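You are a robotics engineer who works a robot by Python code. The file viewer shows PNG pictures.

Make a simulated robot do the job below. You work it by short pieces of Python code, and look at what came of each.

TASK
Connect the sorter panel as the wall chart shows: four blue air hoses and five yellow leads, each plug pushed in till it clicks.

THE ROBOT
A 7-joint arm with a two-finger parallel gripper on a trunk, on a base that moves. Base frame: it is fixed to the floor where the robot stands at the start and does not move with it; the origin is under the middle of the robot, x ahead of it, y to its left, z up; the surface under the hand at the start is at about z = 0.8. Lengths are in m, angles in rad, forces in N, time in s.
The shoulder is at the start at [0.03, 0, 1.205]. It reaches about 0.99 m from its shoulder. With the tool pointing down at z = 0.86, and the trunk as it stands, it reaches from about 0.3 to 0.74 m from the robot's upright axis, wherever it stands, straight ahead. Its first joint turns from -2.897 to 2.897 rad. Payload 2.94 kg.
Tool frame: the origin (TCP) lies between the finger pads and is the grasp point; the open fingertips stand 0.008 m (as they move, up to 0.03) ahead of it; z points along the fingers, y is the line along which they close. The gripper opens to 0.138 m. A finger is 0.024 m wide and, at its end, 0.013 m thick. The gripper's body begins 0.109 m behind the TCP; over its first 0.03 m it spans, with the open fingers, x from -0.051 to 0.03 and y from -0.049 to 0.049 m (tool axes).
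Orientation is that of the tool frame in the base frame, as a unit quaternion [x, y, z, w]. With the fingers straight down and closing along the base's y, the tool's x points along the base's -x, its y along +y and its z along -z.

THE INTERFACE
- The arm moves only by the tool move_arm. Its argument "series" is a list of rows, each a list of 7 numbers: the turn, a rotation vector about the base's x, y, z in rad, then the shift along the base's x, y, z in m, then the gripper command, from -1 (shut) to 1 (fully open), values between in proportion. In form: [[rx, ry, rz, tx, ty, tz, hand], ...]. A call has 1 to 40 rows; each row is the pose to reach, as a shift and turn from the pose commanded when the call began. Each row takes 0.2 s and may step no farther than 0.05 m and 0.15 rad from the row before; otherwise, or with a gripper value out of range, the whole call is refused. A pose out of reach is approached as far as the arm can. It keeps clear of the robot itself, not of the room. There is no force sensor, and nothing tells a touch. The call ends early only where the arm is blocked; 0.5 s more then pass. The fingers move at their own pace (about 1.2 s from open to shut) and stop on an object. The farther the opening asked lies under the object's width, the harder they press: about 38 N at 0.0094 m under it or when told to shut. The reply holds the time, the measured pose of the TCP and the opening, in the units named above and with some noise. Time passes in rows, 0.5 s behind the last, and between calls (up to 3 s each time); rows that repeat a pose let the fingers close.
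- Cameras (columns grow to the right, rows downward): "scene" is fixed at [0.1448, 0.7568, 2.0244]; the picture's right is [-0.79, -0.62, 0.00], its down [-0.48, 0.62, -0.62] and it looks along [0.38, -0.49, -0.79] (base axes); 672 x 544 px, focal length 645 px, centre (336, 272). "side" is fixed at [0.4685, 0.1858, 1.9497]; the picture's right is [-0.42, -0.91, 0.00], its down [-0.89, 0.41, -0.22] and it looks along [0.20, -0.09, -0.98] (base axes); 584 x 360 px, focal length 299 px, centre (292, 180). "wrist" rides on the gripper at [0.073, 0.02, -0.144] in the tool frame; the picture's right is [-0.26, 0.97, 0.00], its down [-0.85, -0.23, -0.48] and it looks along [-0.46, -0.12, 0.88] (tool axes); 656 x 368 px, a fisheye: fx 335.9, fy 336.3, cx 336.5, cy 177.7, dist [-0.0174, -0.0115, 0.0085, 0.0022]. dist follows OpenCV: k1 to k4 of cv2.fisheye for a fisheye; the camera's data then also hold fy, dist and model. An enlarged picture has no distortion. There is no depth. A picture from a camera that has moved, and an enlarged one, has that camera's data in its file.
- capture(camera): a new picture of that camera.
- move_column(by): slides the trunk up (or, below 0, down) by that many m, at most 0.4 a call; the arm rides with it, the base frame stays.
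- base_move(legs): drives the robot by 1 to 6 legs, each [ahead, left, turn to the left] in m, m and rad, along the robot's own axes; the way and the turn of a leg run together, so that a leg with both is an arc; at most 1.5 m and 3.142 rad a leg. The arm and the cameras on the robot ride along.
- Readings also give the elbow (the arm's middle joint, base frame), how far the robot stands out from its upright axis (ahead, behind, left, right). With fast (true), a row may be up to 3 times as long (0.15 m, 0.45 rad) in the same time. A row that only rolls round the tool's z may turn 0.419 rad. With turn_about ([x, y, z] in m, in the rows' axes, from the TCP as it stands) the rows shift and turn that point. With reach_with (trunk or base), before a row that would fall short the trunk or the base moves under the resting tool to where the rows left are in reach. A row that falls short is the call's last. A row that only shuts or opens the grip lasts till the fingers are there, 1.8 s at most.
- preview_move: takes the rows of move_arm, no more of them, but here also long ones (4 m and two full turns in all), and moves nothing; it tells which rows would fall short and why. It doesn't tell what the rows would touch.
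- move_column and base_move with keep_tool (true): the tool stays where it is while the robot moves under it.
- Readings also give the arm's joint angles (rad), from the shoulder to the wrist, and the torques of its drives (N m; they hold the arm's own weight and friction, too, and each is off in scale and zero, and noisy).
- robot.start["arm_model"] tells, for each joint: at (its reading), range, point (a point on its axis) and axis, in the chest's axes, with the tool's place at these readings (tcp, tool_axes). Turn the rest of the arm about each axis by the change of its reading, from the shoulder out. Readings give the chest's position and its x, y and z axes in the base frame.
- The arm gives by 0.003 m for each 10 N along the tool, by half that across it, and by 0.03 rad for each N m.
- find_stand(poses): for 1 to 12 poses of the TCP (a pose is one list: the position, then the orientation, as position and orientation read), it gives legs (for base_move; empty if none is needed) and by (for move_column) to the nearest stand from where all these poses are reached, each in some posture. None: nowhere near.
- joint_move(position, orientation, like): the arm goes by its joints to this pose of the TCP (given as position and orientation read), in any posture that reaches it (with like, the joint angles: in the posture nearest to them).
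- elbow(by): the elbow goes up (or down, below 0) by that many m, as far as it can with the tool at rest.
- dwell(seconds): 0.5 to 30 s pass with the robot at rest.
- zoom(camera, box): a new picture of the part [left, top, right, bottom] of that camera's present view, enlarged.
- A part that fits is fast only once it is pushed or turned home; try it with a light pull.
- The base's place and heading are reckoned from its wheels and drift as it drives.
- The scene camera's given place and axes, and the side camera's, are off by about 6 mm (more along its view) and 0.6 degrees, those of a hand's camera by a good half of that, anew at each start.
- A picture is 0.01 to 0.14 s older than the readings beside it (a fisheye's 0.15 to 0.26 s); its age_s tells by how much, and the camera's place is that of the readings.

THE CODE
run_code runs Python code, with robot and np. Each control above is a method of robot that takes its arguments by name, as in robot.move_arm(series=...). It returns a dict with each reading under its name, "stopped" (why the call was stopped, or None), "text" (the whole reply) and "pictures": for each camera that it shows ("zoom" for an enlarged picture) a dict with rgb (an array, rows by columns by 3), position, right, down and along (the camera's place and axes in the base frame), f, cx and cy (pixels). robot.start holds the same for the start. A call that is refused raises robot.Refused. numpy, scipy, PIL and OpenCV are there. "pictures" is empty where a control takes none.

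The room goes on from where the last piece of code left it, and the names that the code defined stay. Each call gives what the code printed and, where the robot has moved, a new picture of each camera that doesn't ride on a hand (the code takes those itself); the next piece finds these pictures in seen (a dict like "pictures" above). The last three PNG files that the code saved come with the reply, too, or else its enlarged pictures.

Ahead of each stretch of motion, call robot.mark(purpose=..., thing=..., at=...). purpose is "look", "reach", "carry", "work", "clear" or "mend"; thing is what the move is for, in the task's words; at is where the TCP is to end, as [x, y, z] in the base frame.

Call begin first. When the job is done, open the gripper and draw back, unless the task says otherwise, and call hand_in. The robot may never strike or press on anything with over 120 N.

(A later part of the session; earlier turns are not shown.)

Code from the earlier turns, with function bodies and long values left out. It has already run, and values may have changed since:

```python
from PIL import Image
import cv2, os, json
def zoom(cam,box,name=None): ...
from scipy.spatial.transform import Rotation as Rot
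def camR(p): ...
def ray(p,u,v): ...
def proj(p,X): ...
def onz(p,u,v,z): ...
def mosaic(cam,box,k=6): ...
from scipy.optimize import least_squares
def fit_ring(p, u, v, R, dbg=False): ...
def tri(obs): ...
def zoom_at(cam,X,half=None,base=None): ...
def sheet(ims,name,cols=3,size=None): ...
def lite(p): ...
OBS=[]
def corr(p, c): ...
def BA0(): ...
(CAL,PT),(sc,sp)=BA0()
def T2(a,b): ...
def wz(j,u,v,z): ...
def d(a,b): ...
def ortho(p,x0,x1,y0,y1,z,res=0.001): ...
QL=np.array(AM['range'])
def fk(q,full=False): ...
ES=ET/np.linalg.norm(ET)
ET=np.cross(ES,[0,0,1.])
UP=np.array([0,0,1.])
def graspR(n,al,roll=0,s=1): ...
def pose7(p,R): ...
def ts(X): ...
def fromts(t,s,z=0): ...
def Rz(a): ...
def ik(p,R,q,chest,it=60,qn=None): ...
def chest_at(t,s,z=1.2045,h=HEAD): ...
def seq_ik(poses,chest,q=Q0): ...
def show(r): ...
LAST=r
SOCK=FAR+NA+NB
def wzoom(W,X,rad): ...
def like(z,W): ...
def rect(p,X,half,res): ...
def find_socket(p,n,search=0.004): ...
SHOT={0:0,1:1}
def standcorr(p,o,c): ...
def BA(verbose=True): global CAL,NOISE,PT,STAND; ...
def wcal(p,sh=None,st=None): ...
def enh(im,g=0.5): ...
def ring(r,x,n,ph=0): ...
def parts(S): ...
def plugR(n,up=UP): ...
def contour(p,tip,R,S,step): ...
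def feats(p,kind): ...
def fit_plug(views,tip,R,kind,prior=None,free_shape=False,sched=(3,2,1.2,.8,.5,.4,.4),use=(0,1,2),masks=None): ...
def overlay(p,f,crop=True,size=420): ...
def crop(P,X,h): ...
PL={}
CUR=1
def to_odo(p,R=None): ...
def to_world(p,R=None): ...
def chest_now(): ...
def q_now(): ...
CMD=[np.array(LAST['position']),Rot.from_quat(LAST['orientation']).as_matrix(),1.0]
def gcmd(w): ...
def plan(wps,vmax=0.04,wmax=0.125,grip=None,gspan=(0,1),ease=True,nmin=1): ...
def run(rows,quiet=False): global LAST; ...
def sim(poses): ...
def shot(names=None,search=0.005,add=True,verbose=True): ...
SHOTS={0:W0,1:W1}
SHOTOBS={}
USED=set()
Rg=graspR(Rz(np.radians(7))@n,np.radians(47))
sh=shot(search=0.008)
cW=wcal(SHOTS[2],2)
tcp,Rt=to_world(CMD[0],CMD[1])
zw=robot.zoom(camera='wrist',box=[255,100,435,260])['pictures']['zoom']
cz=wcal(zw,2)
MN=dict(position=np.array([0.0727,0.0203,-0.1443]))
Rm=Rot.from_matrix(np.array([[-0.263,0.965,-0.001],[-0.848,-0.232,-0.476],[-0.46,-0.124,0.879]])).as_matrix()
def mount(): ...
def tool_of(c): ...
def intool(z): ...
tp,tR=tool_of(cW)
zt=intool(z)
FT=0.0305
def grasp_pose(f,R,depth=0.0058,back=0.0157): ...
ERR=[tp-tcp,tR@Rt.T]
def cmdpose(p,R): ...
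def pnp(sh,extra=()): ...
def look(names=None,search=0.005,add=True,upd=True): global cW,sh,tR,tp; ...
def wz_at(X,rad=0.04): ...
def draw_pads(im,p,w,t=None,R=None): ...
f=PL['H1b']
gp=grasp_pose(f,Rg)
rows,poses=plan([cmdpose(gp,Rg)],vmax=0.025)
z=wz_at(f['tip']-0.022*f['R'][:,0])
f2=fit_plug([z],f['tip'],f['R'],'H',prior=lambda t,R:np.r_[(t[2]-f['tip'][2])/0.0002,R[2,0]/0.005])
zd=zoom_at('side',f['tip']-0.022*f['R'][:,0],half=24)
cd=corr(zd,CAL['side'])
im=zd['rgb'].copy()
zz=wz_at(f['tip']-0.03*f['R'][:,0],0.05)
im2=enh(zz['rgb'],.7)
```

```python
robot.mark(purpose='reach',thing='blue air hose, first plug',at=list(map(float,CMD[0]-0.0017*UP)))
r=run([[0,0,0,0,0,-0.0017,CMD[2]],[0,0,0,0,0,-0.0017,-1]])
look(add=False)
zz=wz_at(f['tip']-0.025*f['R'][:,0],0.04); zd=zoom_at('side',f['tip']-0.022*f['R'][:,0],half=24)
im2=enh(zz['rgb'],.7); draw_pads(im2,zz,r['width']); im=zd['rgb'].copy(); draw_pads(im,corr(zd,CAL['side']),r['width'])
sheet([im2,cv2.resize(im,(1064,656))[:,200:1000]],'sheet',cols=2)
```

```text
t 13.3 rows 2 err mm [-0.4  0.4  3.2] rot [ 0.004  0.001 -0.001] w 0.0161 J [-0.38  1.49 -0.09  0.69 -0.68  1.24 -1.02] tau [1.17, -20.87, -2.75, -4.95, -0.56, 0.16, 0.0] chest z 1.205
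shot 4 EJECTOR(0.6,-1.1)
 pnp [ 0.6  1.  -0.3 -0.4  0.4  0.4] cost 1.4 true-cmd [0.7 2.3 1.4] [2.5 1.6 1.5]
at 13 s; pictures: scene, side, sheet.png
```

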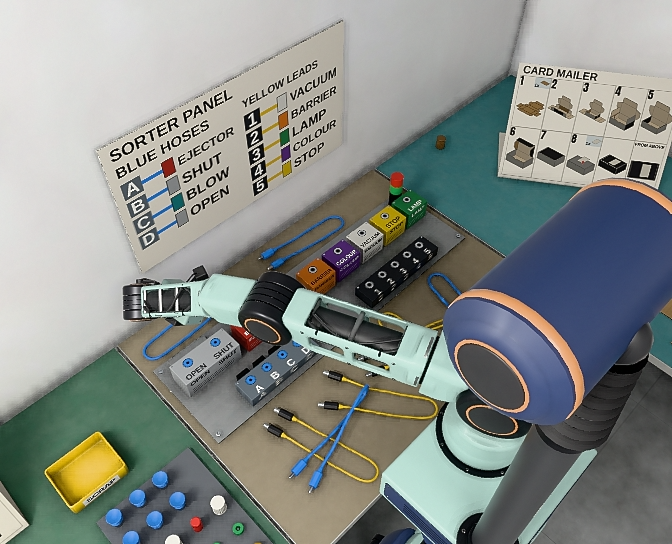

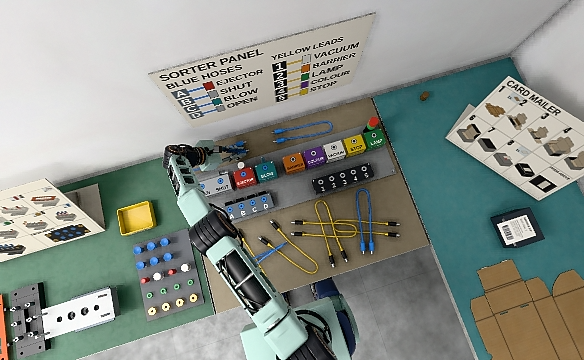

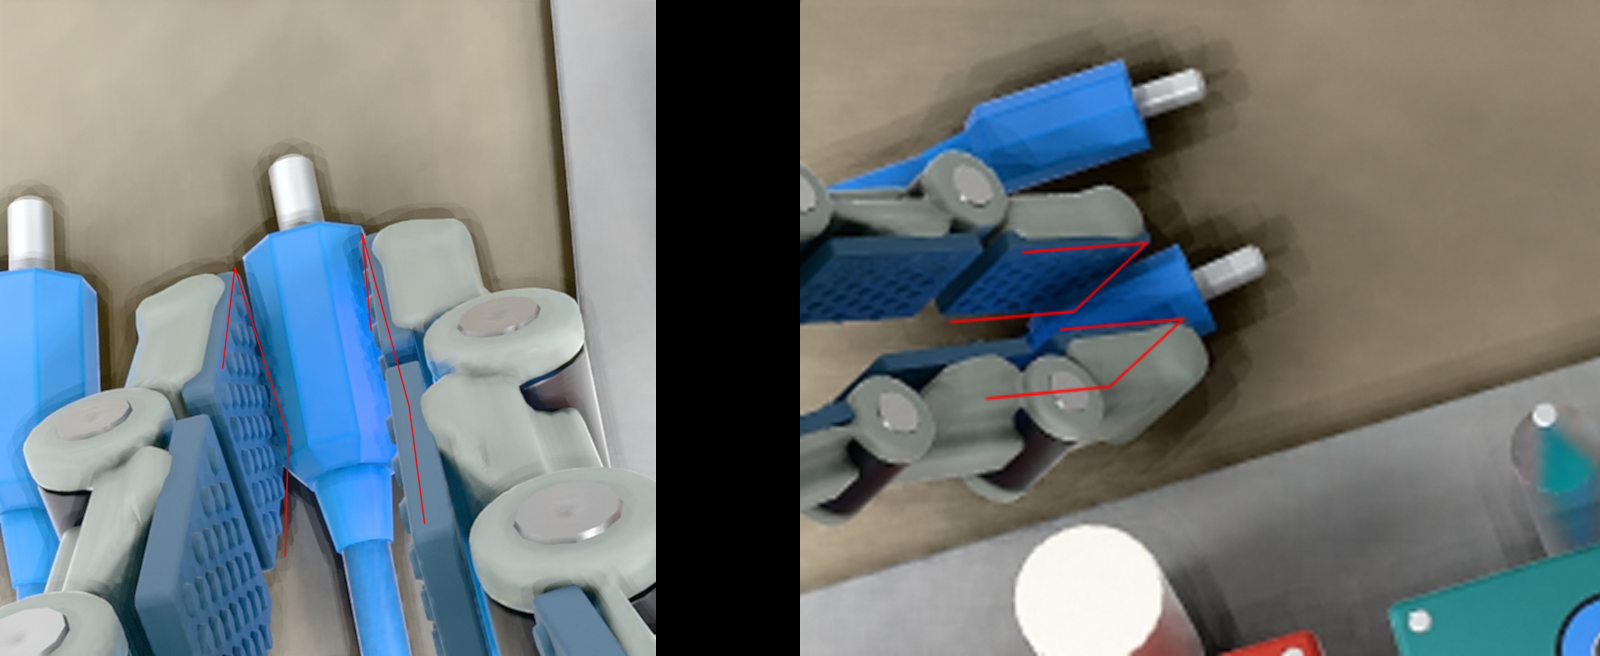

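```python
def hand_prior(t0=None,n0=None,st=0.002,sn=0.03):
    def pr(t,R):
        g=t-0.03*R[:,0]; roll=np.arctan2(R[1,2],R[1,1]); roll=(roll+np.pi/8)%(np.pi/4)-np.pi/8
        r=[g[1]/0.0003,R[1,0]/0.01,roll/0.02]
        if t0 is not None: r+=list((t-t0)/st)+list((R[:,0]-n0)/sn)
        return np.array(r)
    return pr
def handfit(kind,t0,n0,z=None,st=0.002,sn=0.03,sched=(2,1.2,.8,.5,.4,.3,.3),others=()):
    """fit in the tool frame"""
    n0=n0*[1,0,1]; n0=n0/np.linalg.norm(n0); t0=t0*[1,0,1]; R0=np.array([n0,[0,1,0],np.cross(n0,[0,1,0])]).T
    if z is None: z=robot.zoom(camera='wrist',box=HB)['pictures']['zoom']
    zt=intool(z); vs=[zt]
    for o in others:
        q=dict(o); q['position']=tR.T@(o['position']-tp)
        for a in ('right','down','along'): q[a]=tR.T@o[a]
        vs.append(q)
    h=fit_plug(vs,t0,R0,kind,prior=hand_prior(t0,n0,st,sn),sched=sched); h['z']=zt; h['vs']=vs
    n=h['R'][:,0]; print(' hand: tip',(h['tip']*1000).round(2),'alpha',np.degrees(np.arctan2(n[0],n[2])).round(1),'ny',n[1].round(3),'q',h['q'],'front gap',round(((h['tip']-np.array([.012,0,FT]))@n-0.0125)*1000,1),'low depth',round((h['tip']-np.array([-.012,0,FT]))@np.cross([0,1,0],n)*1000,1))
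    return h
HB=[280,95,390,205]
t0=tR.T@(f['tip']-tp); n0=tR.T@f['R'][:,0]; print(t0,n0)
h=handfit('H',t0,n0); h2=handfit('H',t0,n0,others=[corr(zd,CAL['side'])])
sheet([overlay(h['z'],h,size=600),overlay(h2['vs'][1],h2,size=600)],'sheet',cols=2)
```

```text
[0.0166 0.0036 0.0493] [0.7251 0.1296 0.6763]
 hand: tip [17.21  0.12 50.36] alpha 49.1 ny 0.018 q [0.4] front gap 4.4 low depth 4.1
 hand: tip [17.52  0.19 49.42] alpha 48.9 ny 0.019 q [0.39, 0.23] front gap 4.1 low depth 5.1
at 13 s; pictures: sheet.png
```

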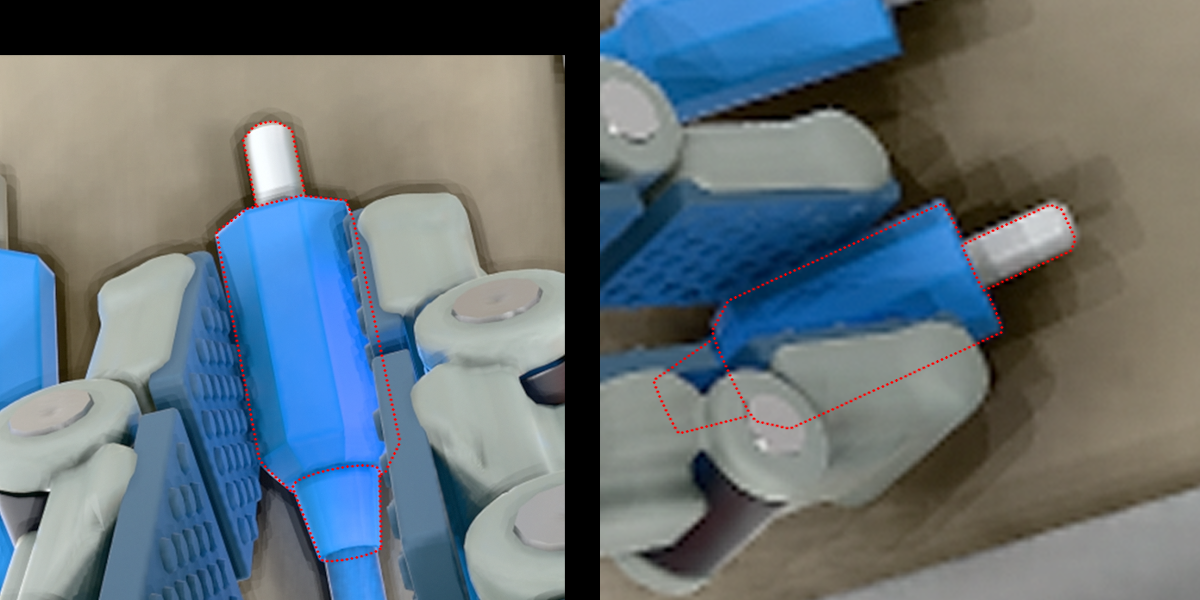

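```python
def insR(h,phi):
    n=h['R'][:,0]; b=-np.array([0,0,1.]); b=b-n*(b@n); b/=np.linalg.norm(b)
    L=-np.cos(np.radians(phi))*ET+np.sin(np.radians(phi))*ES
    return np.array([-UP,L,np.cross(-UP,L)]).T@np.array([n,b,np.cross(n,b)])
def ins_pose(h,name,phi,dz,off=(0,0)):
    R=insR(h,phi); return PT[name]+dz*UP+off[0]*ET+off[1]*ES-R@h['tip'],R
def slerp(A,B,a): return Rot.from_rotvec(Rot.from_matrix(B@A.T).as_rotvec()*a).as_matrix()@A
def trace(poses,h=None):
    S=sim(poses); m=np.minimum(S[:,:7]-QL[:,0],QL[:,1]-S[:,:7]).min(0)
    print(' rows',len(poses),'end J',S[-1,:7].round(2),'min margin',m.round(2),'max err',S[:,7].max().round(4))
    if h is not None: print(' tip t,s,z',[tuple(int(round(x*1000)) for x in np.r_[ts(p+R@h['tip']),(p+R@h['tip'])[2]]) for p,R in poses[::2]])
H=h2; PHI=-65; p2,R2=ins_pose(H,'EJECTOR',PHI,0.02); pc,Rc=to_world(CMD[0],CMD[1])
Rm_=slerp(Rc,R2,0.55); w1=(pc+0.05*UP,slerp(Rc,R2,0.08)); w2=(fromts(0.80,0.335,0.90)-Rm_@H['tip'],Rm_)
rows,poses=plan([w1,w2,cmdpose(p2,R2)]); trace(poses,H); print(robot.preview_move(series=rows)['text'][:200])
robot.mark(purpose='carry',thing='blue air hose plug to the EJECTOR socket',at=list(map(float,to_odo(p2))))
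r=run(rows); look(); Image.fromarray(SHOTS[sh]['rgb']).save('w.png')
```

```text
rows 16 end J [ 1.01  1.19  0.9   1.8   0.08  0.43 -1.76] min margin [1.85 0.63 1.67 0.73 2.19 0.8  1.24] max err 0.0
 tip t,s,z [(855, 297, 816), (846, 303, 852), (829, 313, 867), (813, 324, 884), (798, 334, 896), (782, 337, 888), (766, 338, 880), (753, 339, 875)]
every row is in reach
t 17.0 rows 16 err mm [1.8 0.9 1.3] rot [-0.002  0.     0.005] w 0.0161 J [ 1.01  1.19  0.91  1.8   0.07  0.44 -1.75] tau [2.07, -15.33, 7.57, -1.64, 0.55, 0.29, -0.1] chest z 1.205
shot 5 EJECTOR(3.4,8.1) BLOW(3.1,6.4) B(1.4,8.2)
 pnp [-1.7 -2.2 -4.5  2.4 -0.3 -0.3] cost 19.6 true-cmd [-0.2 -3.6 -1.7] [-2.3 -0.8  2.7]
at 18 s; pictures: scene, side, w.png
```

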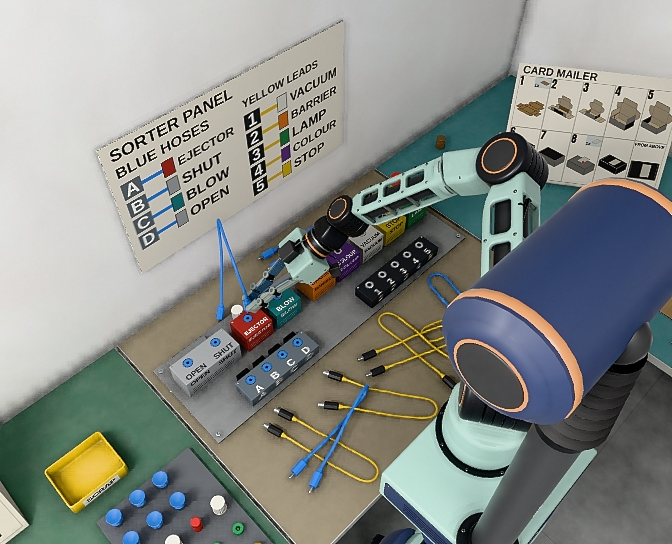

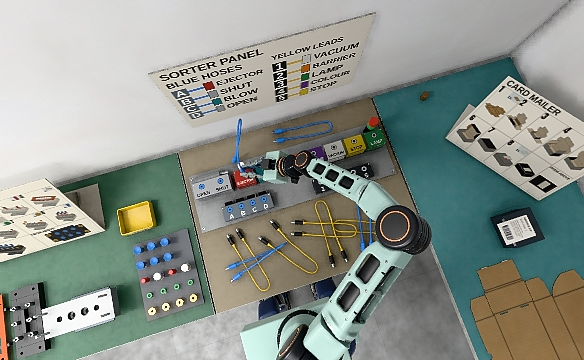

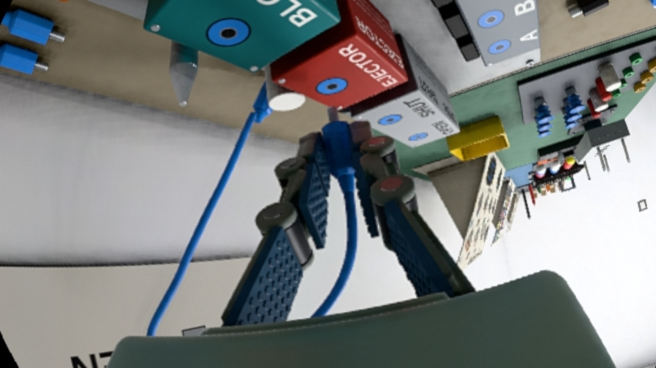

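```python
def drop_shot(s_):
    OBS[:]=[o for o in OBS if not(o[0]=='wrist' and o[1]==s_)]; SHOT.pop(s_,None)
def refind(s_,c,names=None,search=0.003):
    got=[]
    for n in names or SOCK:
        if n in USED: continue
        u,v=proj(c,PT[n]); dd=PT[n]-c['position']; dist=np.linalg.norm(dd)
        if not(8<u<648 and 8<v<300) or dist>0.55 or -dd[2]/dist<0.17 or dd@c['along']/dist<0.45: continue
        z=wzoom(c,PT[n],0.022+search); f_=find_socket(like(z,c),n,search)
        print(n,*['%s %.2f'%(a,f_[a]*(1000 if a in('ri','ro','dif') else 1)) for a in ('score','ri','ro','qi','qo','dif')],ts(f_['X']-PT[n])*1000)
        if f_['score']>0.65 and min(f_['qi'],f_['qo'])>0.6 and f_['dif']<0.0006: got.append((n,lite(z),f_,dist))
    SHOTOBS[s_]=[('wrist',s_,z,f_['uv'],n,max(0.00008/d,0.0003)*z['f']) for n,z,f_,d in got]
    drop_shot(s_); OBS.extend(SHOTOBS[s_]); SHOT[s_]=CUR
refind(5,cW,search=0.006)
for s_ in (3,4): OBS.extend(SHOTOBS[s_]); SHOT[s_]=1
BA()
cW=wcal(SHOTS[5],5); tp,tR=tool_of(cW); print(tp-to_world(CMD[0]))
zs=zoom('scene',[190,205,300,345]); zd=zoom('side',[205,110,295,195])
sheet([zs,cv2.resize(zd['rgb'],(882,544))],'sheet',cols=2)
```

```text
OPEN score 0.86 ri 3.41 ro 9.44 qi 0.90 qo 0.97 dif 0.10 [ 0.2737 -0.0482]
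SHUT score 0.89 ri 3.52 ro 9.44 qi 1.00 qo 1.00 dif 0.03 [0.1916 0.0803]
EJECTOR score 0.93 ri 3.53 ro 9.47 qi 1.00 qo 1.00 dif 0.00 [0.0654 0.0394]
BLOW score 0.94 ri 3.52 ro 9.48 qi 1.00 qo 1.00 dif 0.02 [ 0.0006 -0.0248]
A score 0.91 ri 3.52 ro 9.61 qi 1.00 qo 1.00 dif 0.13 [ 0.1058 -0.0129]
B score 0.93 ri 3.54 ro 9.61 qi 1.00 qo 1.00 dif 0.08 [ 0.0286 -0.0121]
cost 38.0 164
wrist [-0.0009  0.0015 -0.0056 -0.001  -0.0015  0.0033] [0.0007 0.0005 0.0009 0.0012 0.0013 0.0016]
stand {0: array([-0., -0.,  0.]), 1: array([-0.0006,  0.0003,  0.0037])}
 noise 0 [-0.     -0.0004  0.0007  0.0011  0.0002 -0.0002]
 noise 1 [ 0.0001  0.0001 -0.0002 -0.001  -0.0006 -0.0002]
 noise 2 [-0.0004  0.0002  0.0001 -0.0014 -0.0013  0.0012]
 noise 3 [ 0.0005 -0.001  -0.0006  0.0011  0.0009 -0.0007]
 noise 4 [ 0.0002  0.001  -0.     -0.001   0.0002  0.0008]
 noise 5 [-0.0005  0.0002 -0.0002  0.0009  0.0001 -0.0001]
A [0.6893 0.3428 0.8346] [0.0012 0.0012 0.0007] OPEN [0.8081 0.4027 0.8596] H1b [0.8811 0.1884 0.807 ]
[0.132, 0.1761, 0.3281, 0.072]
[0.0022 0.0007 0.0002]
at 18 s; pictures: sheet.png
```

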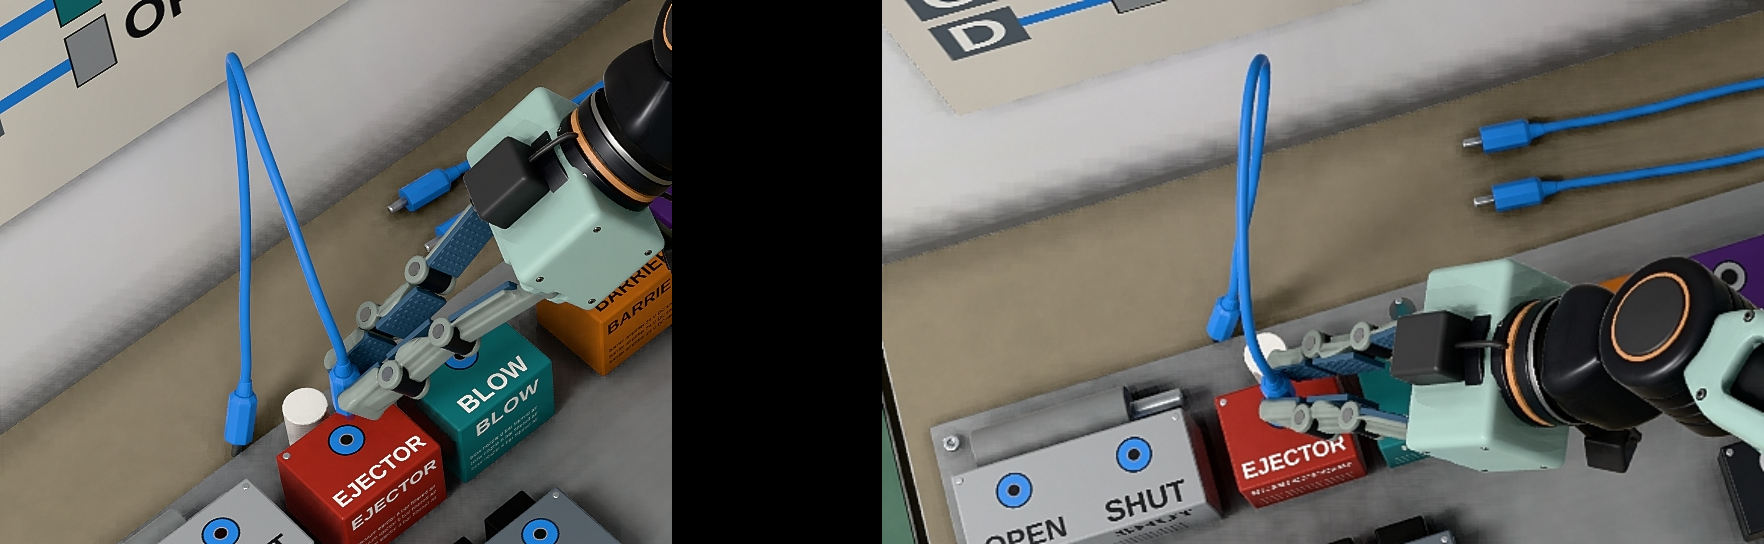

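```python
def ext_views(X,cams=('scene','side')):
    return [corr(zoom_at(c,np.array(X),half=26 if c=='scene' else 16),CAL[c]) for c in cams]
# carry the old fit over to the new mount: the same rays, 4 mm farther from the camera
t0=H['tip']+mount()['position']-H['z']['position']; t0=t0+0.003*mount()['along']; n0=H['R'][:,0]
EV=ext_views(tp+tR@(t0-0.02*n0))
h=handfit('H',t0,n0,st=0.003); h2=handfit('H',h['tip'],h['R'][:,0],others=EV[:1],st=0.003)
for hh in (h,h2): X=tp+tR@hh['tip']; print('tip-socket t,s,z',ts(X-PT['EJECTOR'])*1000,(X-PT['EJECTOR'])[2]*1000,'axis',ts(tR@hh['R'][:,0]))
sheet([overlay(h['z'],h,size=600),overlay(h2['vs'][1],h2,size=600)],'sheet',cols=2)
```

```text
hand: tip [17.95  1.49 48.7 ] alpha 50.7 ny 0.021 q [0.38] front gap 3.7 low depth 4.9
 hand: tip [17.94  1.48 48.84] alpha 51.4 ny 0.022 q [0.39, 0.12] front gap 3.6 low depth 4.3
tip-socket t,s,z [ 1.6005 -3.3809] 15.407013929840119 axis [-0.0105 -0.0302]
tip-socket t,s,z [ 1.6602 -3.2842] 15.325299707677708 axis [-0.0167 -0.0411]
at 18 s; pictures: sheet.png
```

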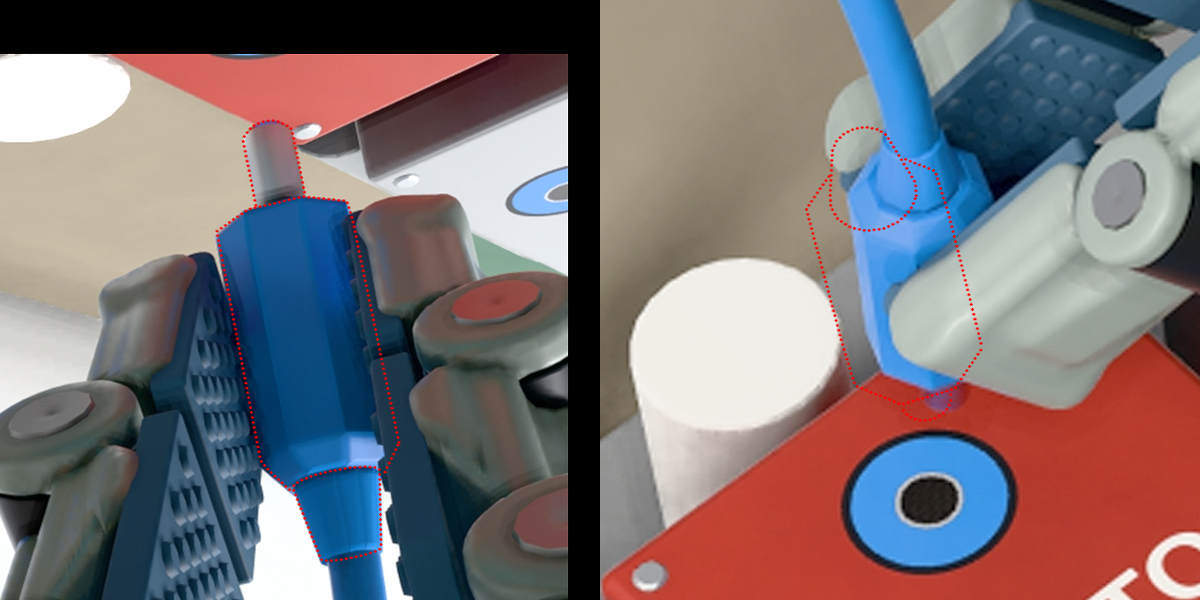

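```python
def pad_mask(vt,w,h_=None):
    """drops outline samples hidden by, or lying against, the finger blocks (tool frame view)"""
    polys=[]
    for sg in (-1,1):
        V=np.array([[x,sg*y,z] for x in (-.0125,.0125) for y in (w/2-.0003,w/2+.014) for z in (-.02,FT+.0005)])
        polys.append((sg,cv2.convexHull(proj(vt,V).astype(np.float32))))
    cy=vt['position'][1]
    def m(C):
        ok=np.ones(len(C),bool)
        for sg,P in polys:
            if sg*cy>w/2:
                ok&=np.array([cv2.pointPolygonTest(P,(float(u),float(v)),True)<-2 for u,v in C[:,4:6]])
        return ok
    return m
def totool(o):
    q=dict(o); q['position']=tR.T@(o['position']-tp)
    for a in ('right','down','along'): q[a]=tR.T@o[a]
    return q
zt=intool(robot.zoom(camera='wrist',box=[290,100,385,205])['pictures']['zoom'])
vs=[zt,totool(EV[0]),totool(EV[1])]
d_=h['tip']-zt['position']; d_/=np.linalg.norm(d_)
a0=np.radians(47); n0=np.array([np.sin(a0),0,np.cos(a0)]); R0=np.array([n0,[0,1,0],np.cross(n0,[0,1,0])]).T
def pr2(t,R):
    roll=np.arctan2(R[1,2],R[1,1]); roll=(roll+np.pi/8)%(np.pi/4)-np.pi/8
    return np.array([R[1,0]/0.02,roll/0.02])
h3=fit_plug(vs,h['tip']-0.0035*d_,R0,'H',prior=pr2,free_shape=True,sched=(1.5,1.2,.8,.5,.4,.3,.3),masks=[pad_mask(v,0.016) for v in vs])
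n=h3['R'][:,0]; print(h3['tip']*1000,np.degrees(np.arctan2(n[0],n[2])),n[1],h3['S']*1000,h3['q'])
X=tp+tR@h3['tip']; print('tip-socket t,s,z',ts(X-PT['EJECTOR'])*1000,(X-PT['EJECTOR'])[2]*1000,'axis',ts(tR@n))
sheet([overlay(v,h3,size=660) for v in vs],'sheet',cols=3)
```

```text
[18.5326  1.6991 46.4225] 47.21173771300503 0.010631747490338036 [ 2.9798 13.1596  7.8342 40.9412 43.9438  5.6943  5.1484  3.7862 51.717 ] [0.41, 0.21, 0.24]
tip-socket t,s,z [ 0.537  -5.2061] 16.46684587757563 axis [0.0238 0.0211]
at 18 s; pictures: sheet.png
```

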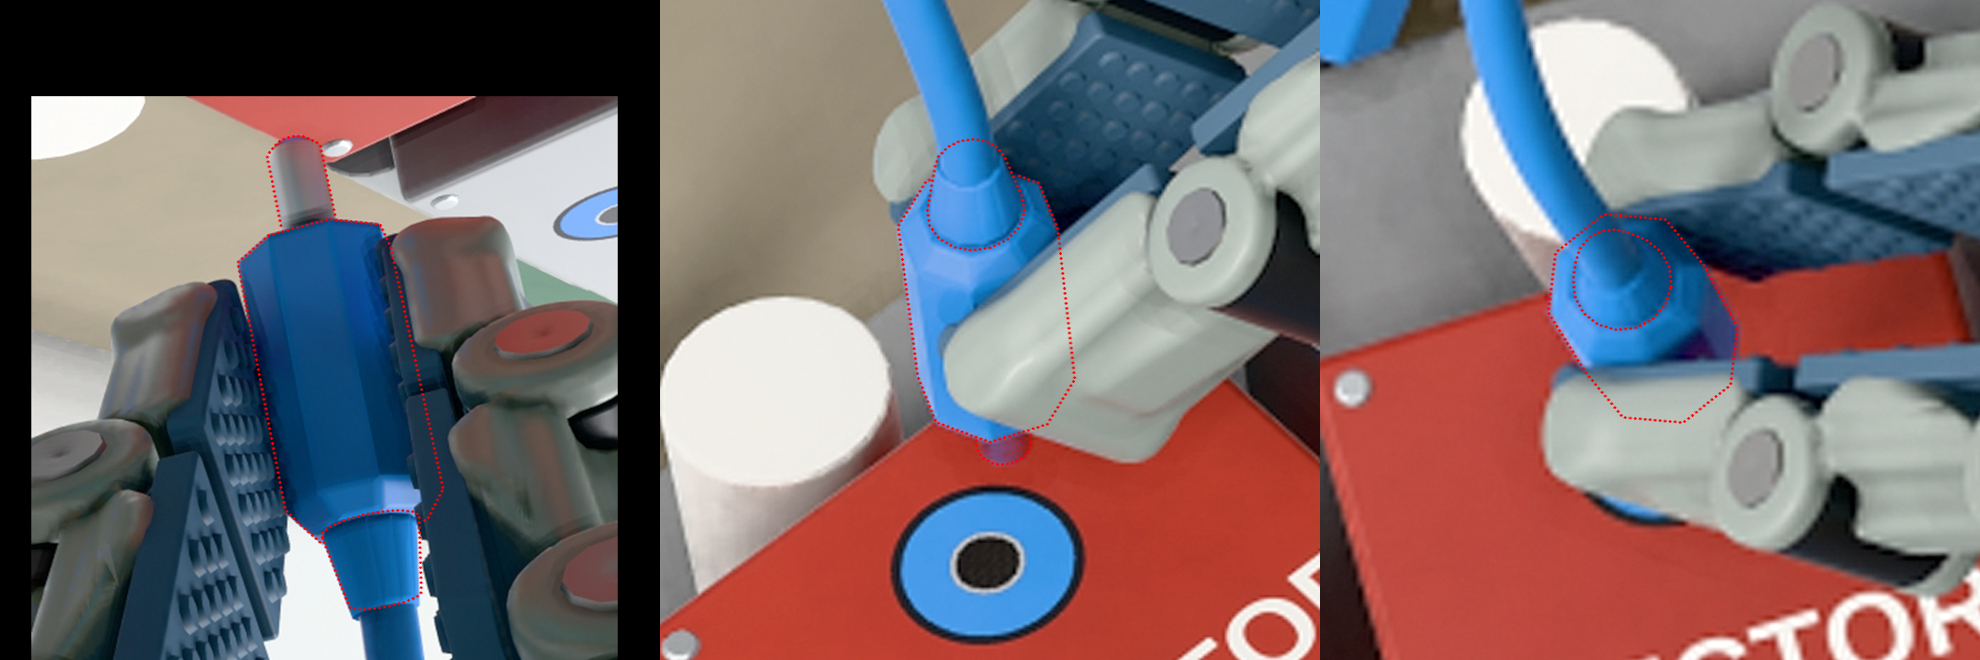

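```python
SHAPE={'H':np.array([3.0,13,7.83,41,44,5.6,5.15,3.75,52])*1e-3,'Y':np.array([4.5,13,7.75,41,44,5.5,5.15,2.7,52.2])*1e-3}
YC=0.0014
def hand_prior(t0=None,n0=None,st=0.002,sn=0.03):
    def pr(t,R):
        g=t-0.03*R[:,0]; roll=np.arctan2(R[1,2],R[1,1]); roll=(roll+np.pi/8)%(np.pi/4)-np.pi/8
        r=[(g[1]-YC)/0.0003,R[1,0]/0.015,roll/0.02]
        if t0 is not None: r+=list((t-t0)/st)+list((R[:,0]-n0)/sn)
        return np.array(r)
    return pr
HB=[290,95,390,205]
def handfit(kind,t0,n0,cams=(),st=0.001,sn=0.01,sched=(1.2,.8,.5,.4,.3,.3),z=None):
    n0=n0/np.linalg.norm(n0); y=np.array([0,1.,0])-n0*n0[1]; y/=np.linalg.norm(y); R0=np.array([n0,y,np.cross(n0,y)]).T
    zt=intool(robot.zoom(camera='wrist',box=HB)['pictures']['zoom']) if z is None else z
    vs=[zt]+[totool(o) for o in ext_views(tp+tR@(t0-0.02*n0),cams)]
    h=fit_plug(vs,t0,R0,kind,prior=hand_prior(t0,n0,st,sn),sched=sched,masks=[pad_mask(v,0.016) for v in vs]); h['z']=zt; h['vs']=vs
    n=h['R'][:,0]; print(' hand: tip',(h['tip']*1000).round(2),'alpha',np.degrees(np.arctan2(n[0],n[2])).round(1),'ny',n[1].round(3),'q',h['q'],'front gap',round(((h['tip']-np.array([.012,0,FT]))@n-0.013)*1000,1),'low depth',round(-(h['tip']-np.array([-.012,0,FT]))@np.cross(n,[0,1,0])*1000,1))
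    return h
def rel(h,name):
    X=tp+tR@h['tip']-PT[name]; print(' tip-socket t,s',(ts(X)*1000).round(2),'z',round(X[2]*1000,2),'axis',ts(tR@h['R'][:,0]).round(3)); return X
def seterr():
    pc,Rc=to_world(CMD[0],CMD[1]); ERR[0]=tp-pc; ERR[1]=tR@Rc.T
def hshow(h,size=600):
    ims=[overlay(v,h,size=size) for v in h['vs']]; sheet(ims,'sheet',cols=3 if len(ims)>2 else len(ims))
H=h3; seterr()
p2,R2=ins_pose(H,'EJECTOR',PHI,0.003); rows,poses=plan([cmdpose(p2,R2)],vmax=0.01)
robot.mark(purpose='carry',thing='blue air hose plug to the EJECTOR socket',at=list(map(float,to_odo(p2))))
r=run(rows); look(add=False)
h=handfit('H',H['tip'],H['R'][:,0],st=0.003,sn=0.03); rel(h,'EJECTOR')
h=handfit('H',H['tip'],H['R'][:,0],cams=('scene','side')); rel(h,'EJECTOR'); hshow(h)
```

```text
t 18.6 rows 3 err mm [-0.9  0.1  1.6] rot [ 0.005 -0.003 -0.003] w 0.0161 J [ 0.98  1.2   0.88  1.8   0.07  0.4  -1.72] tau [1.01, -17.12, 7.1, -1.18, 0.63, 0.21, -0.08] chest z 1.205
shot 6 OPEN(-2.7,-6.6) SHUT(-3.2,-4.7) EJECTOR(-3.9,-2.3) BLOW(-4.6,-0.1) A(-0.6,-1.6) B(-1.0,-0.7)
 pnp [-2.9  2.4 -1.4 -0.8  7.1 -5.1] cost 26.9 true-cmd [ 1.2 -0.3  2.1] [ 4.1 -7.6  4.5]
 hand: tip [17.67  1.46 48.12] alpha 46.4 ny 0.009 q [0.37] front gap 3.3 low depth 7.7
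 tip-socket t,s [0.28 0.78] z 4.55 axis [0.012 0.018]
 hand: tip [18.39  1.64 46.35] alpha 47.1 ny 0.008 q [0.33, 0.1, 0.16] front gap 2.5 low depth 9.1
 tip-socket t,s [-0.63 -0.77] z 5.2 axis [0.009 0.007]
at 19 s; pictures: scene, side, sheet.png
```

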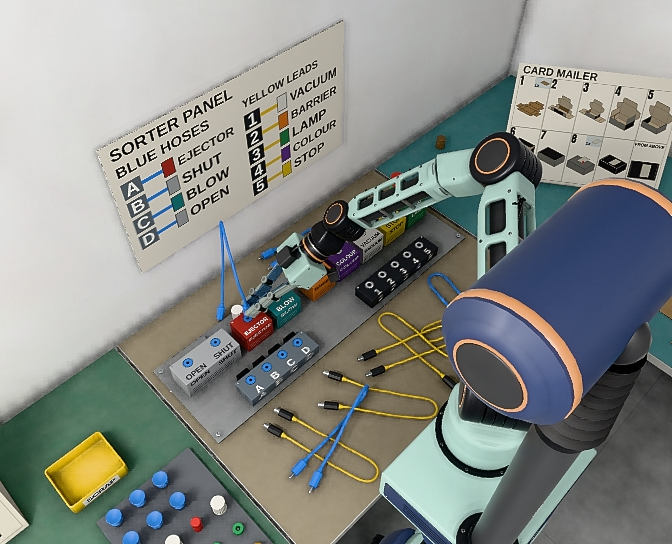

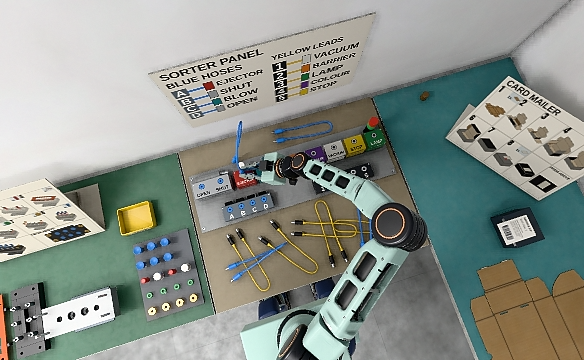

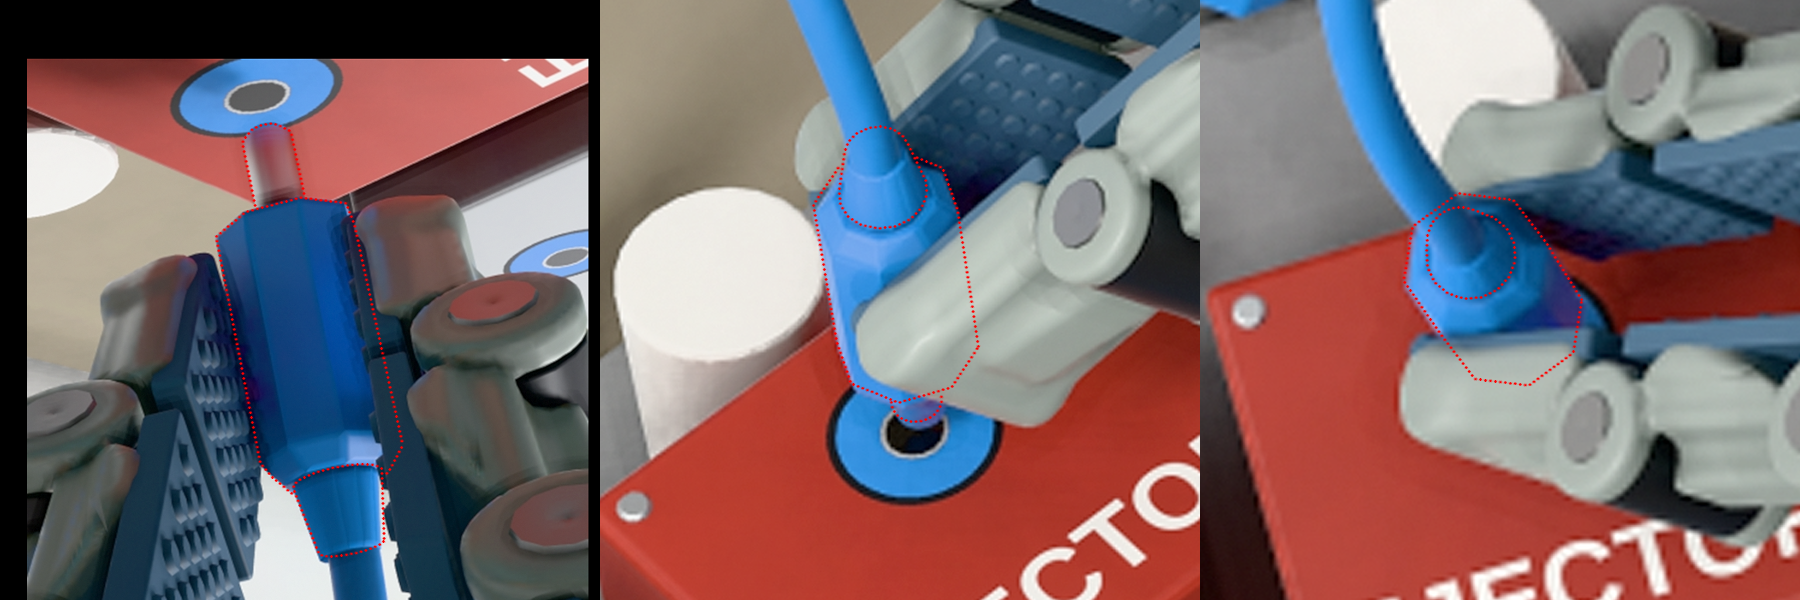

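```python
old=SHOTS[sh]; look(add=False); print(lite(old)['position'],SHOTS[sh]['position'],old['along'],SHOTS[sh]['along'],old['age_s'],SHOTS[sh]['age_s'])
SHAPE['H']=h3['S'].copy()
h=handfit('H',H['tip'],H['R'][:,0],st=0.003,sn=0.03); rel(h,'EJECTOR')
h=handfit('H',H['tip'],H['R'][:,0],cams=('scene','side')); rel(h,'EJECTOR')
for o in SHOTOBS[sh]: print(o[4],(proj(like(o[2],cW),PT[o[4]])-o[3])/o[2]['f']*1000)
zs=ext_views(PT['EJECTOR'],('scene',))[0]; f_=find_socket(zs,'SHUT',0.002) ; 
for nme in ('SHUT','OPEN','A','D'):
    zs=ext_views(PT[nme],('scene',))[0]; f_=find_socket(zs,nme,0.002); print(nme,ts(f_['X']-PT[nme])*1000)
hshow(h)
```

```text
shot 7 OPEN(-2.7,-6.5) EJECTOR(-3.9,-2.3) BLOW(-4.6,-0.1) A(-0.6,-1.6) B(-1.0,-0.7)
 pnp [-2.9  2.5 -1.4 -0.7  7.2 -5. ] cost 26.9 true-cmd [ 1.2 -0.3  2.1] [ 4.1 -7.5  4.5]
[0.6743 0.1027 0.9508] [0.6743 0.1027 0.9508] [ 0.6205  0.7422 -0.2531] [ 0.6205  0.7422 -0.2531] 0.177 0.177
 hand: tip [18.03  1.58 46.83] alpha 45.5 ny 0.006 q [0.38] front gap 2.8 low depth 9.4
 tip-socket t,s [-0.33 -0.24] z 5.13 axis [0.021 0.03 ]
 hand: tip [18.54  1.66 46.42] alpha 47.2 ny 0.009 q [0.33, 0.14, 0.13] front gap 2.6 low depth 9.1
 tip-socket t,s [-0.67 -0.8 ] z 5.03 axis [0.007 0.005]
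OPEN [0.1166 0.0256]
EJECTOR [-0.097   0.0424]
BLOW [-0.0359  0.1275]
A [0.1313 0.0041]
B [-0.1767 -0.0975]
SHUT [-0.0944 -0.0921]
OPEN [-0.1026 -0.1141]
A [-0.0613 -0.0832]
D [-0.0488 -0.0573]
at 19 s; pictures: sheet.png
```

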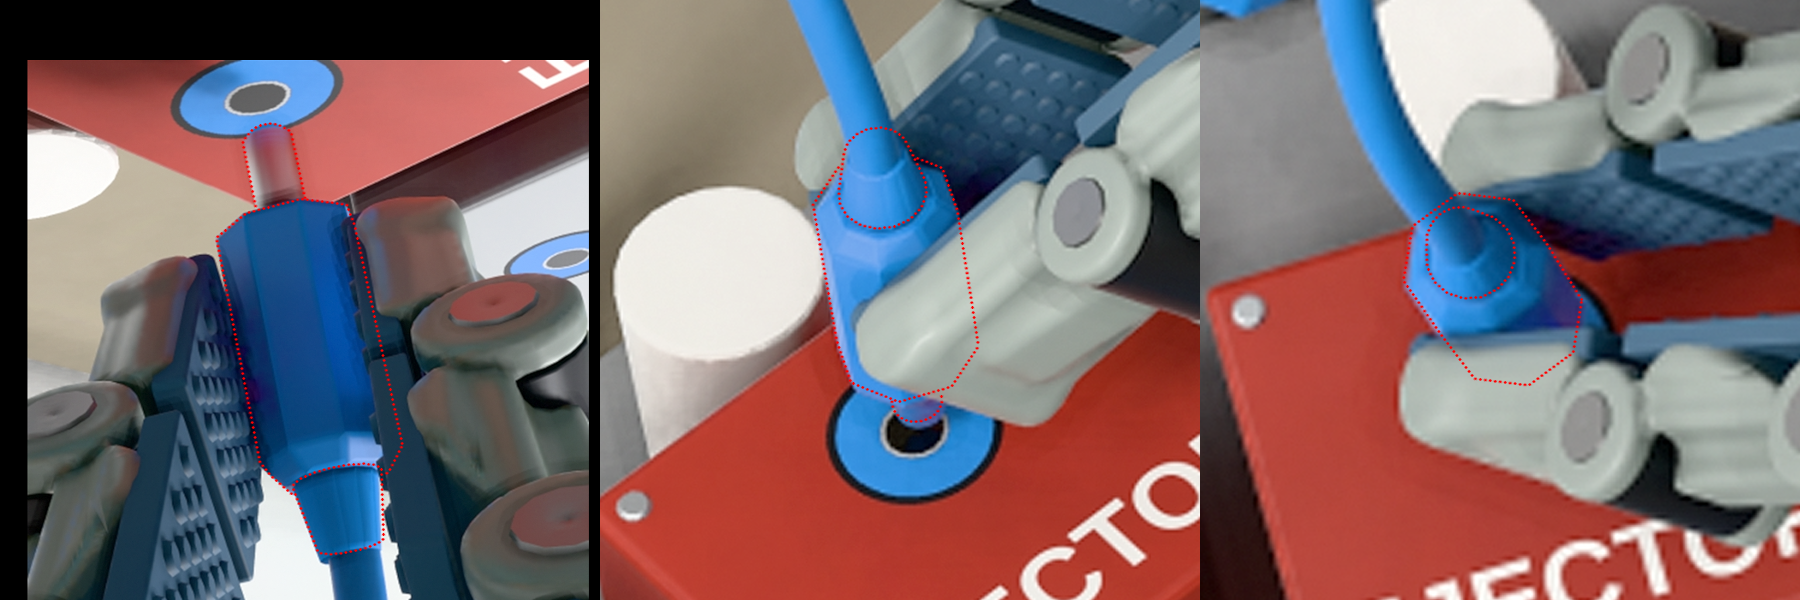

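```python
def shift(steps,grip=None,quiet=False):
    """steps: world shifts (cumulative) from the commanded pose"""
    Q=Rz(-STAND[CUR][2]); return run([[0,0,0,*map(float,Q@np.array(s_,float)),CMD[2] if grip is None else grip] for s_ in steps],quiet)
def check(name,cams=('scene',),kind=None,add=False,st=0.0005):
    global H
    look(add=add); H=handfit(H['kind'],H['tip'],H['R'][:,0],cams=cams,st=st); return rel(H,name)
H=h; X=rel(H,'EJECTOR')
robot.mark(purpose='work',thing='push the hose plug into the EJECTOR socket',at=list(map(float,CMD[0]-X-0.013*UP)))
lat=-X*[1,1,0]
r=shift([lat-0.002*UP,lat-0.0042*UP]); X=check('EJECTOR',('scene','side')); hshow(H)
```

```text
tip-socket t,s [-0.67 -0.8 ] z 5.03 axis [0.007 0.005]
t 19.3 rows 2 err mm [0.7 0.4 2.8] rot [ 0.003 -0.004 -0.003] w 0.0161 J [ 0.98  1.2   0.88  1.8   0.07  0.4  -1.73] tau [1.23, -16.23, 7.15, -1.15, 0.51, 0.31, -0.07] chest z 1.205
shot 8 OPEN(0.9,0.1) EJECTOR(0.9,-0.3) BLOW(0.9,-0.2) A(0.9,0.2) B(1.0,0.0)
 pnp [ 1.1 -0.2 -0.5 -0.1 -1.  -1.4] cost 2.6 true-cmd [1.5 0.3 1.7] [ 2.4 -4.7 -3. ]
 hand: tip [18.62  1.71 46.18] alpha 47.2 ny 0.01 q [0.38, 0.13, 0.13] front gap 2.5 low depth 9.3
 tip-socket t,s [0.09 0.24] z 0.49 axis [0.003 0.004]
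at 19 s; pictures: scene, side, sheet.png
```

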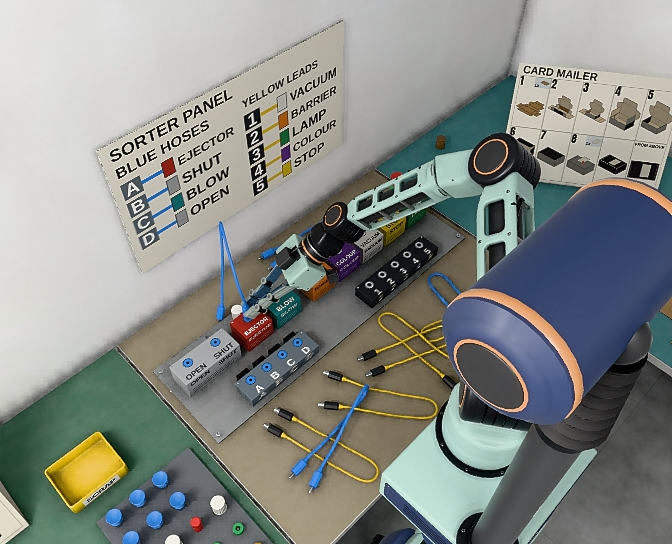

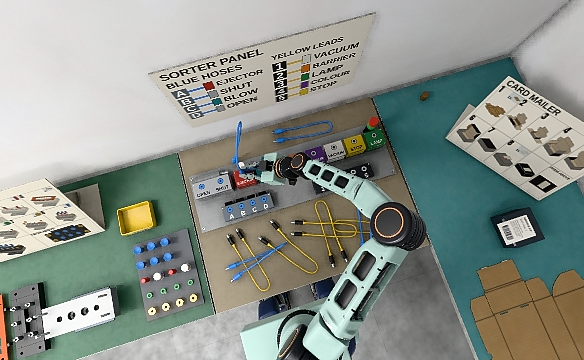

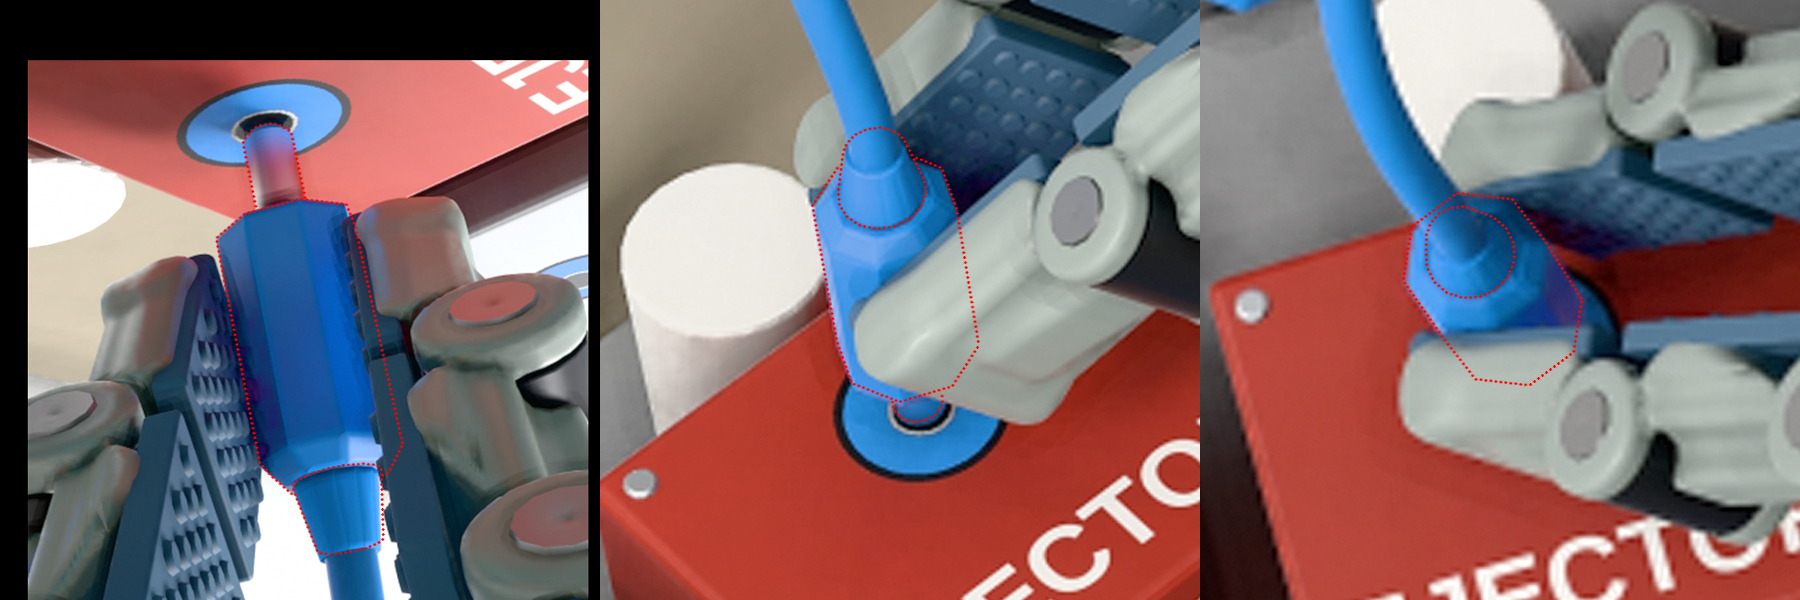

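```python
def force(ref,r=None):
    r=r or LAST; q=np.array(r['joint angles']); pp,RR,pts,axs=fk(q,True); X=pp+RR@np.array([0,0,0.03])
    Jv=np.cross(axs,X-pts); w=1/np.array([.6,.7,.4,.4,.15,.15,.1]); d=np.array(r['joint torques'])-np.array(ref['joint torques'])
    F=np.linalg.lstsq(Jv*w[:,None],-d*w,rcond=None)[0]; F=chest_now()[1]@F; print(' force on hand t,s,z',np.r_[ts(F),F[2]].round(1)); return F
REF=LAST; lat=-X*[1,1,0]
r=shift([lat-d_*UP for d_ in (0.003,0.007,0.011,0.014,0.016)]); force(REF)
look(add=False)
def seat(name):
    """body-only fit in the hand, and the shoulder's height over the socket"""
    global H
    n0=H['R'][:,0]; zt=intool(robot.zoom(camera='wrist',box=HB)['pictures']['zoom'])
    vd=H['tip']-zt['position']; vd/=np.linalg.norm(vd); t0=H['tip'].copy(); pr0=hand_prior(t0,n0,0.003,0.02)
    h=fit_plug([zt],t0,H['R'],H['kind'],prior=lambda t,R:np.r_[pr0(t,R),((t-t0)@np.cross(n0,[0,1,0]))/0.0001],sched=(2,1.2,.8,.5,.4,.3),use=(1,2),masks=[pad_mask(zt,0.016)])
    h['vs']=[zt]; n=h['R'][:,0]; print(' slip',((h['tip']-t0)@n0*1000).round(2),'alpha',np.degrees(np.arctan2(n[0],n[2])).round(1),'q',h['q']); rel(h,name); return h
h=seat('EJECTOR'); hshow(h,656)
```

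```text
t 20.5 rows 5 err mm [-0.1  0.1  5.2] rot [ 0.004 -0.005 -0.004] w 0.0161 J [ 0.97  1.23  0.87  1.78  0.06  0.39 -1.74] tau [-0.21, -12.69, 3.69, 0.01, -0.16, 0.22, 0.04] chest z 1.2051
 force on hand t,s,z [-0.7 -2.6 10. ]
shot 9 BLOW(-2.1,-1.1) A(0.3,-4.0) B(0.3,-3.0)
 pnp [-0.   1.5 -0.9 -1.3  0.4  0.3] cost 3.9 true-cmd [1.4 0.2 7.1] [ 4.4 -5.5 -1.6]
 slip -0.02 alpha 47.5 q [0.25]
 tip-socket t,s [-0.04  0.01] z -10.01 axis [0.    0.001]
at 21 s; pictures: scene, side, sheet.png
```

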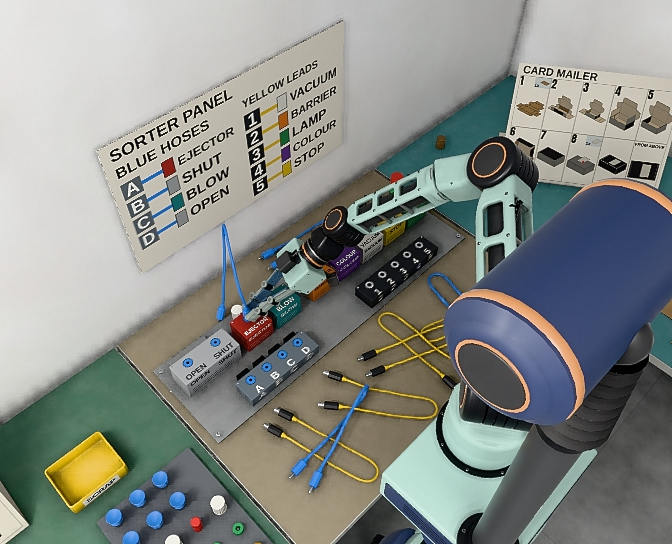

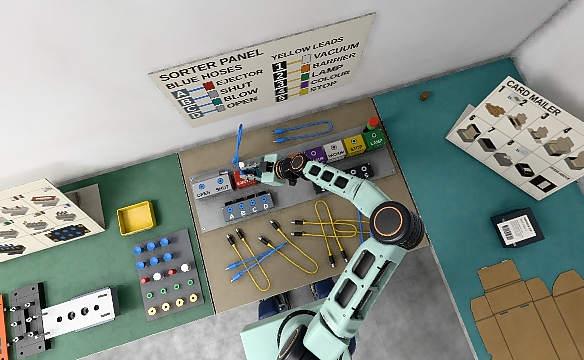

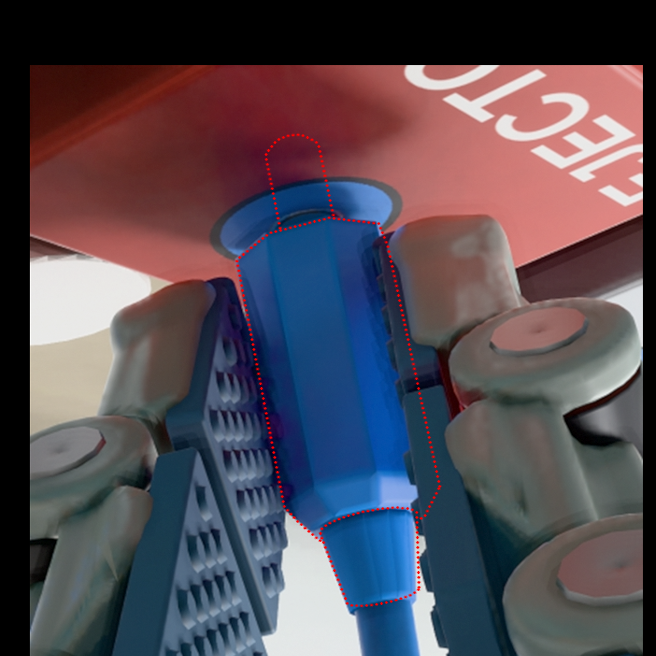

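```python
r=shift([-0.003*UP,-0.006*UP]); force(REF); look(add=False); h=seat('EJECTOR'); hshow(h,656)
```

```text
t 21.1 rows 2 err mm [-0.  -0.4 10.9] rot [ 0.009 -0.012  0.   ] w 0.0161 J [ 0.98  1.24  0.87  1.78  0.05  0.39 -1.74] tau [-0.05, -10.09, -0.71, 1.13, -1.12, 0.05, 0.0] chest z 1.2048
 force on hand t,s,z [ 0.1 -2.5 19.4]
shot 10 OPEN(-0.2,-0.5) BLOW(-0.9,0.0) A(0.6,-0.7) B(0.7,-0.8) C(0.8,-0.6)
 pnp [ 0.4  1.3 -1.5  3.3 -2.2 -0.6] cost 8.4 true-cmd [1.2 0.2 9.9] [ 3.  -7.8 -2.5]
 slip 0.81 alpha 46.4 q [0.16]
 tip-socket t,s [-0.36 -0.  ] z -14.05 axis [0.005 0.021]
at 21 s; pictures: scene, side, sheet.png
```

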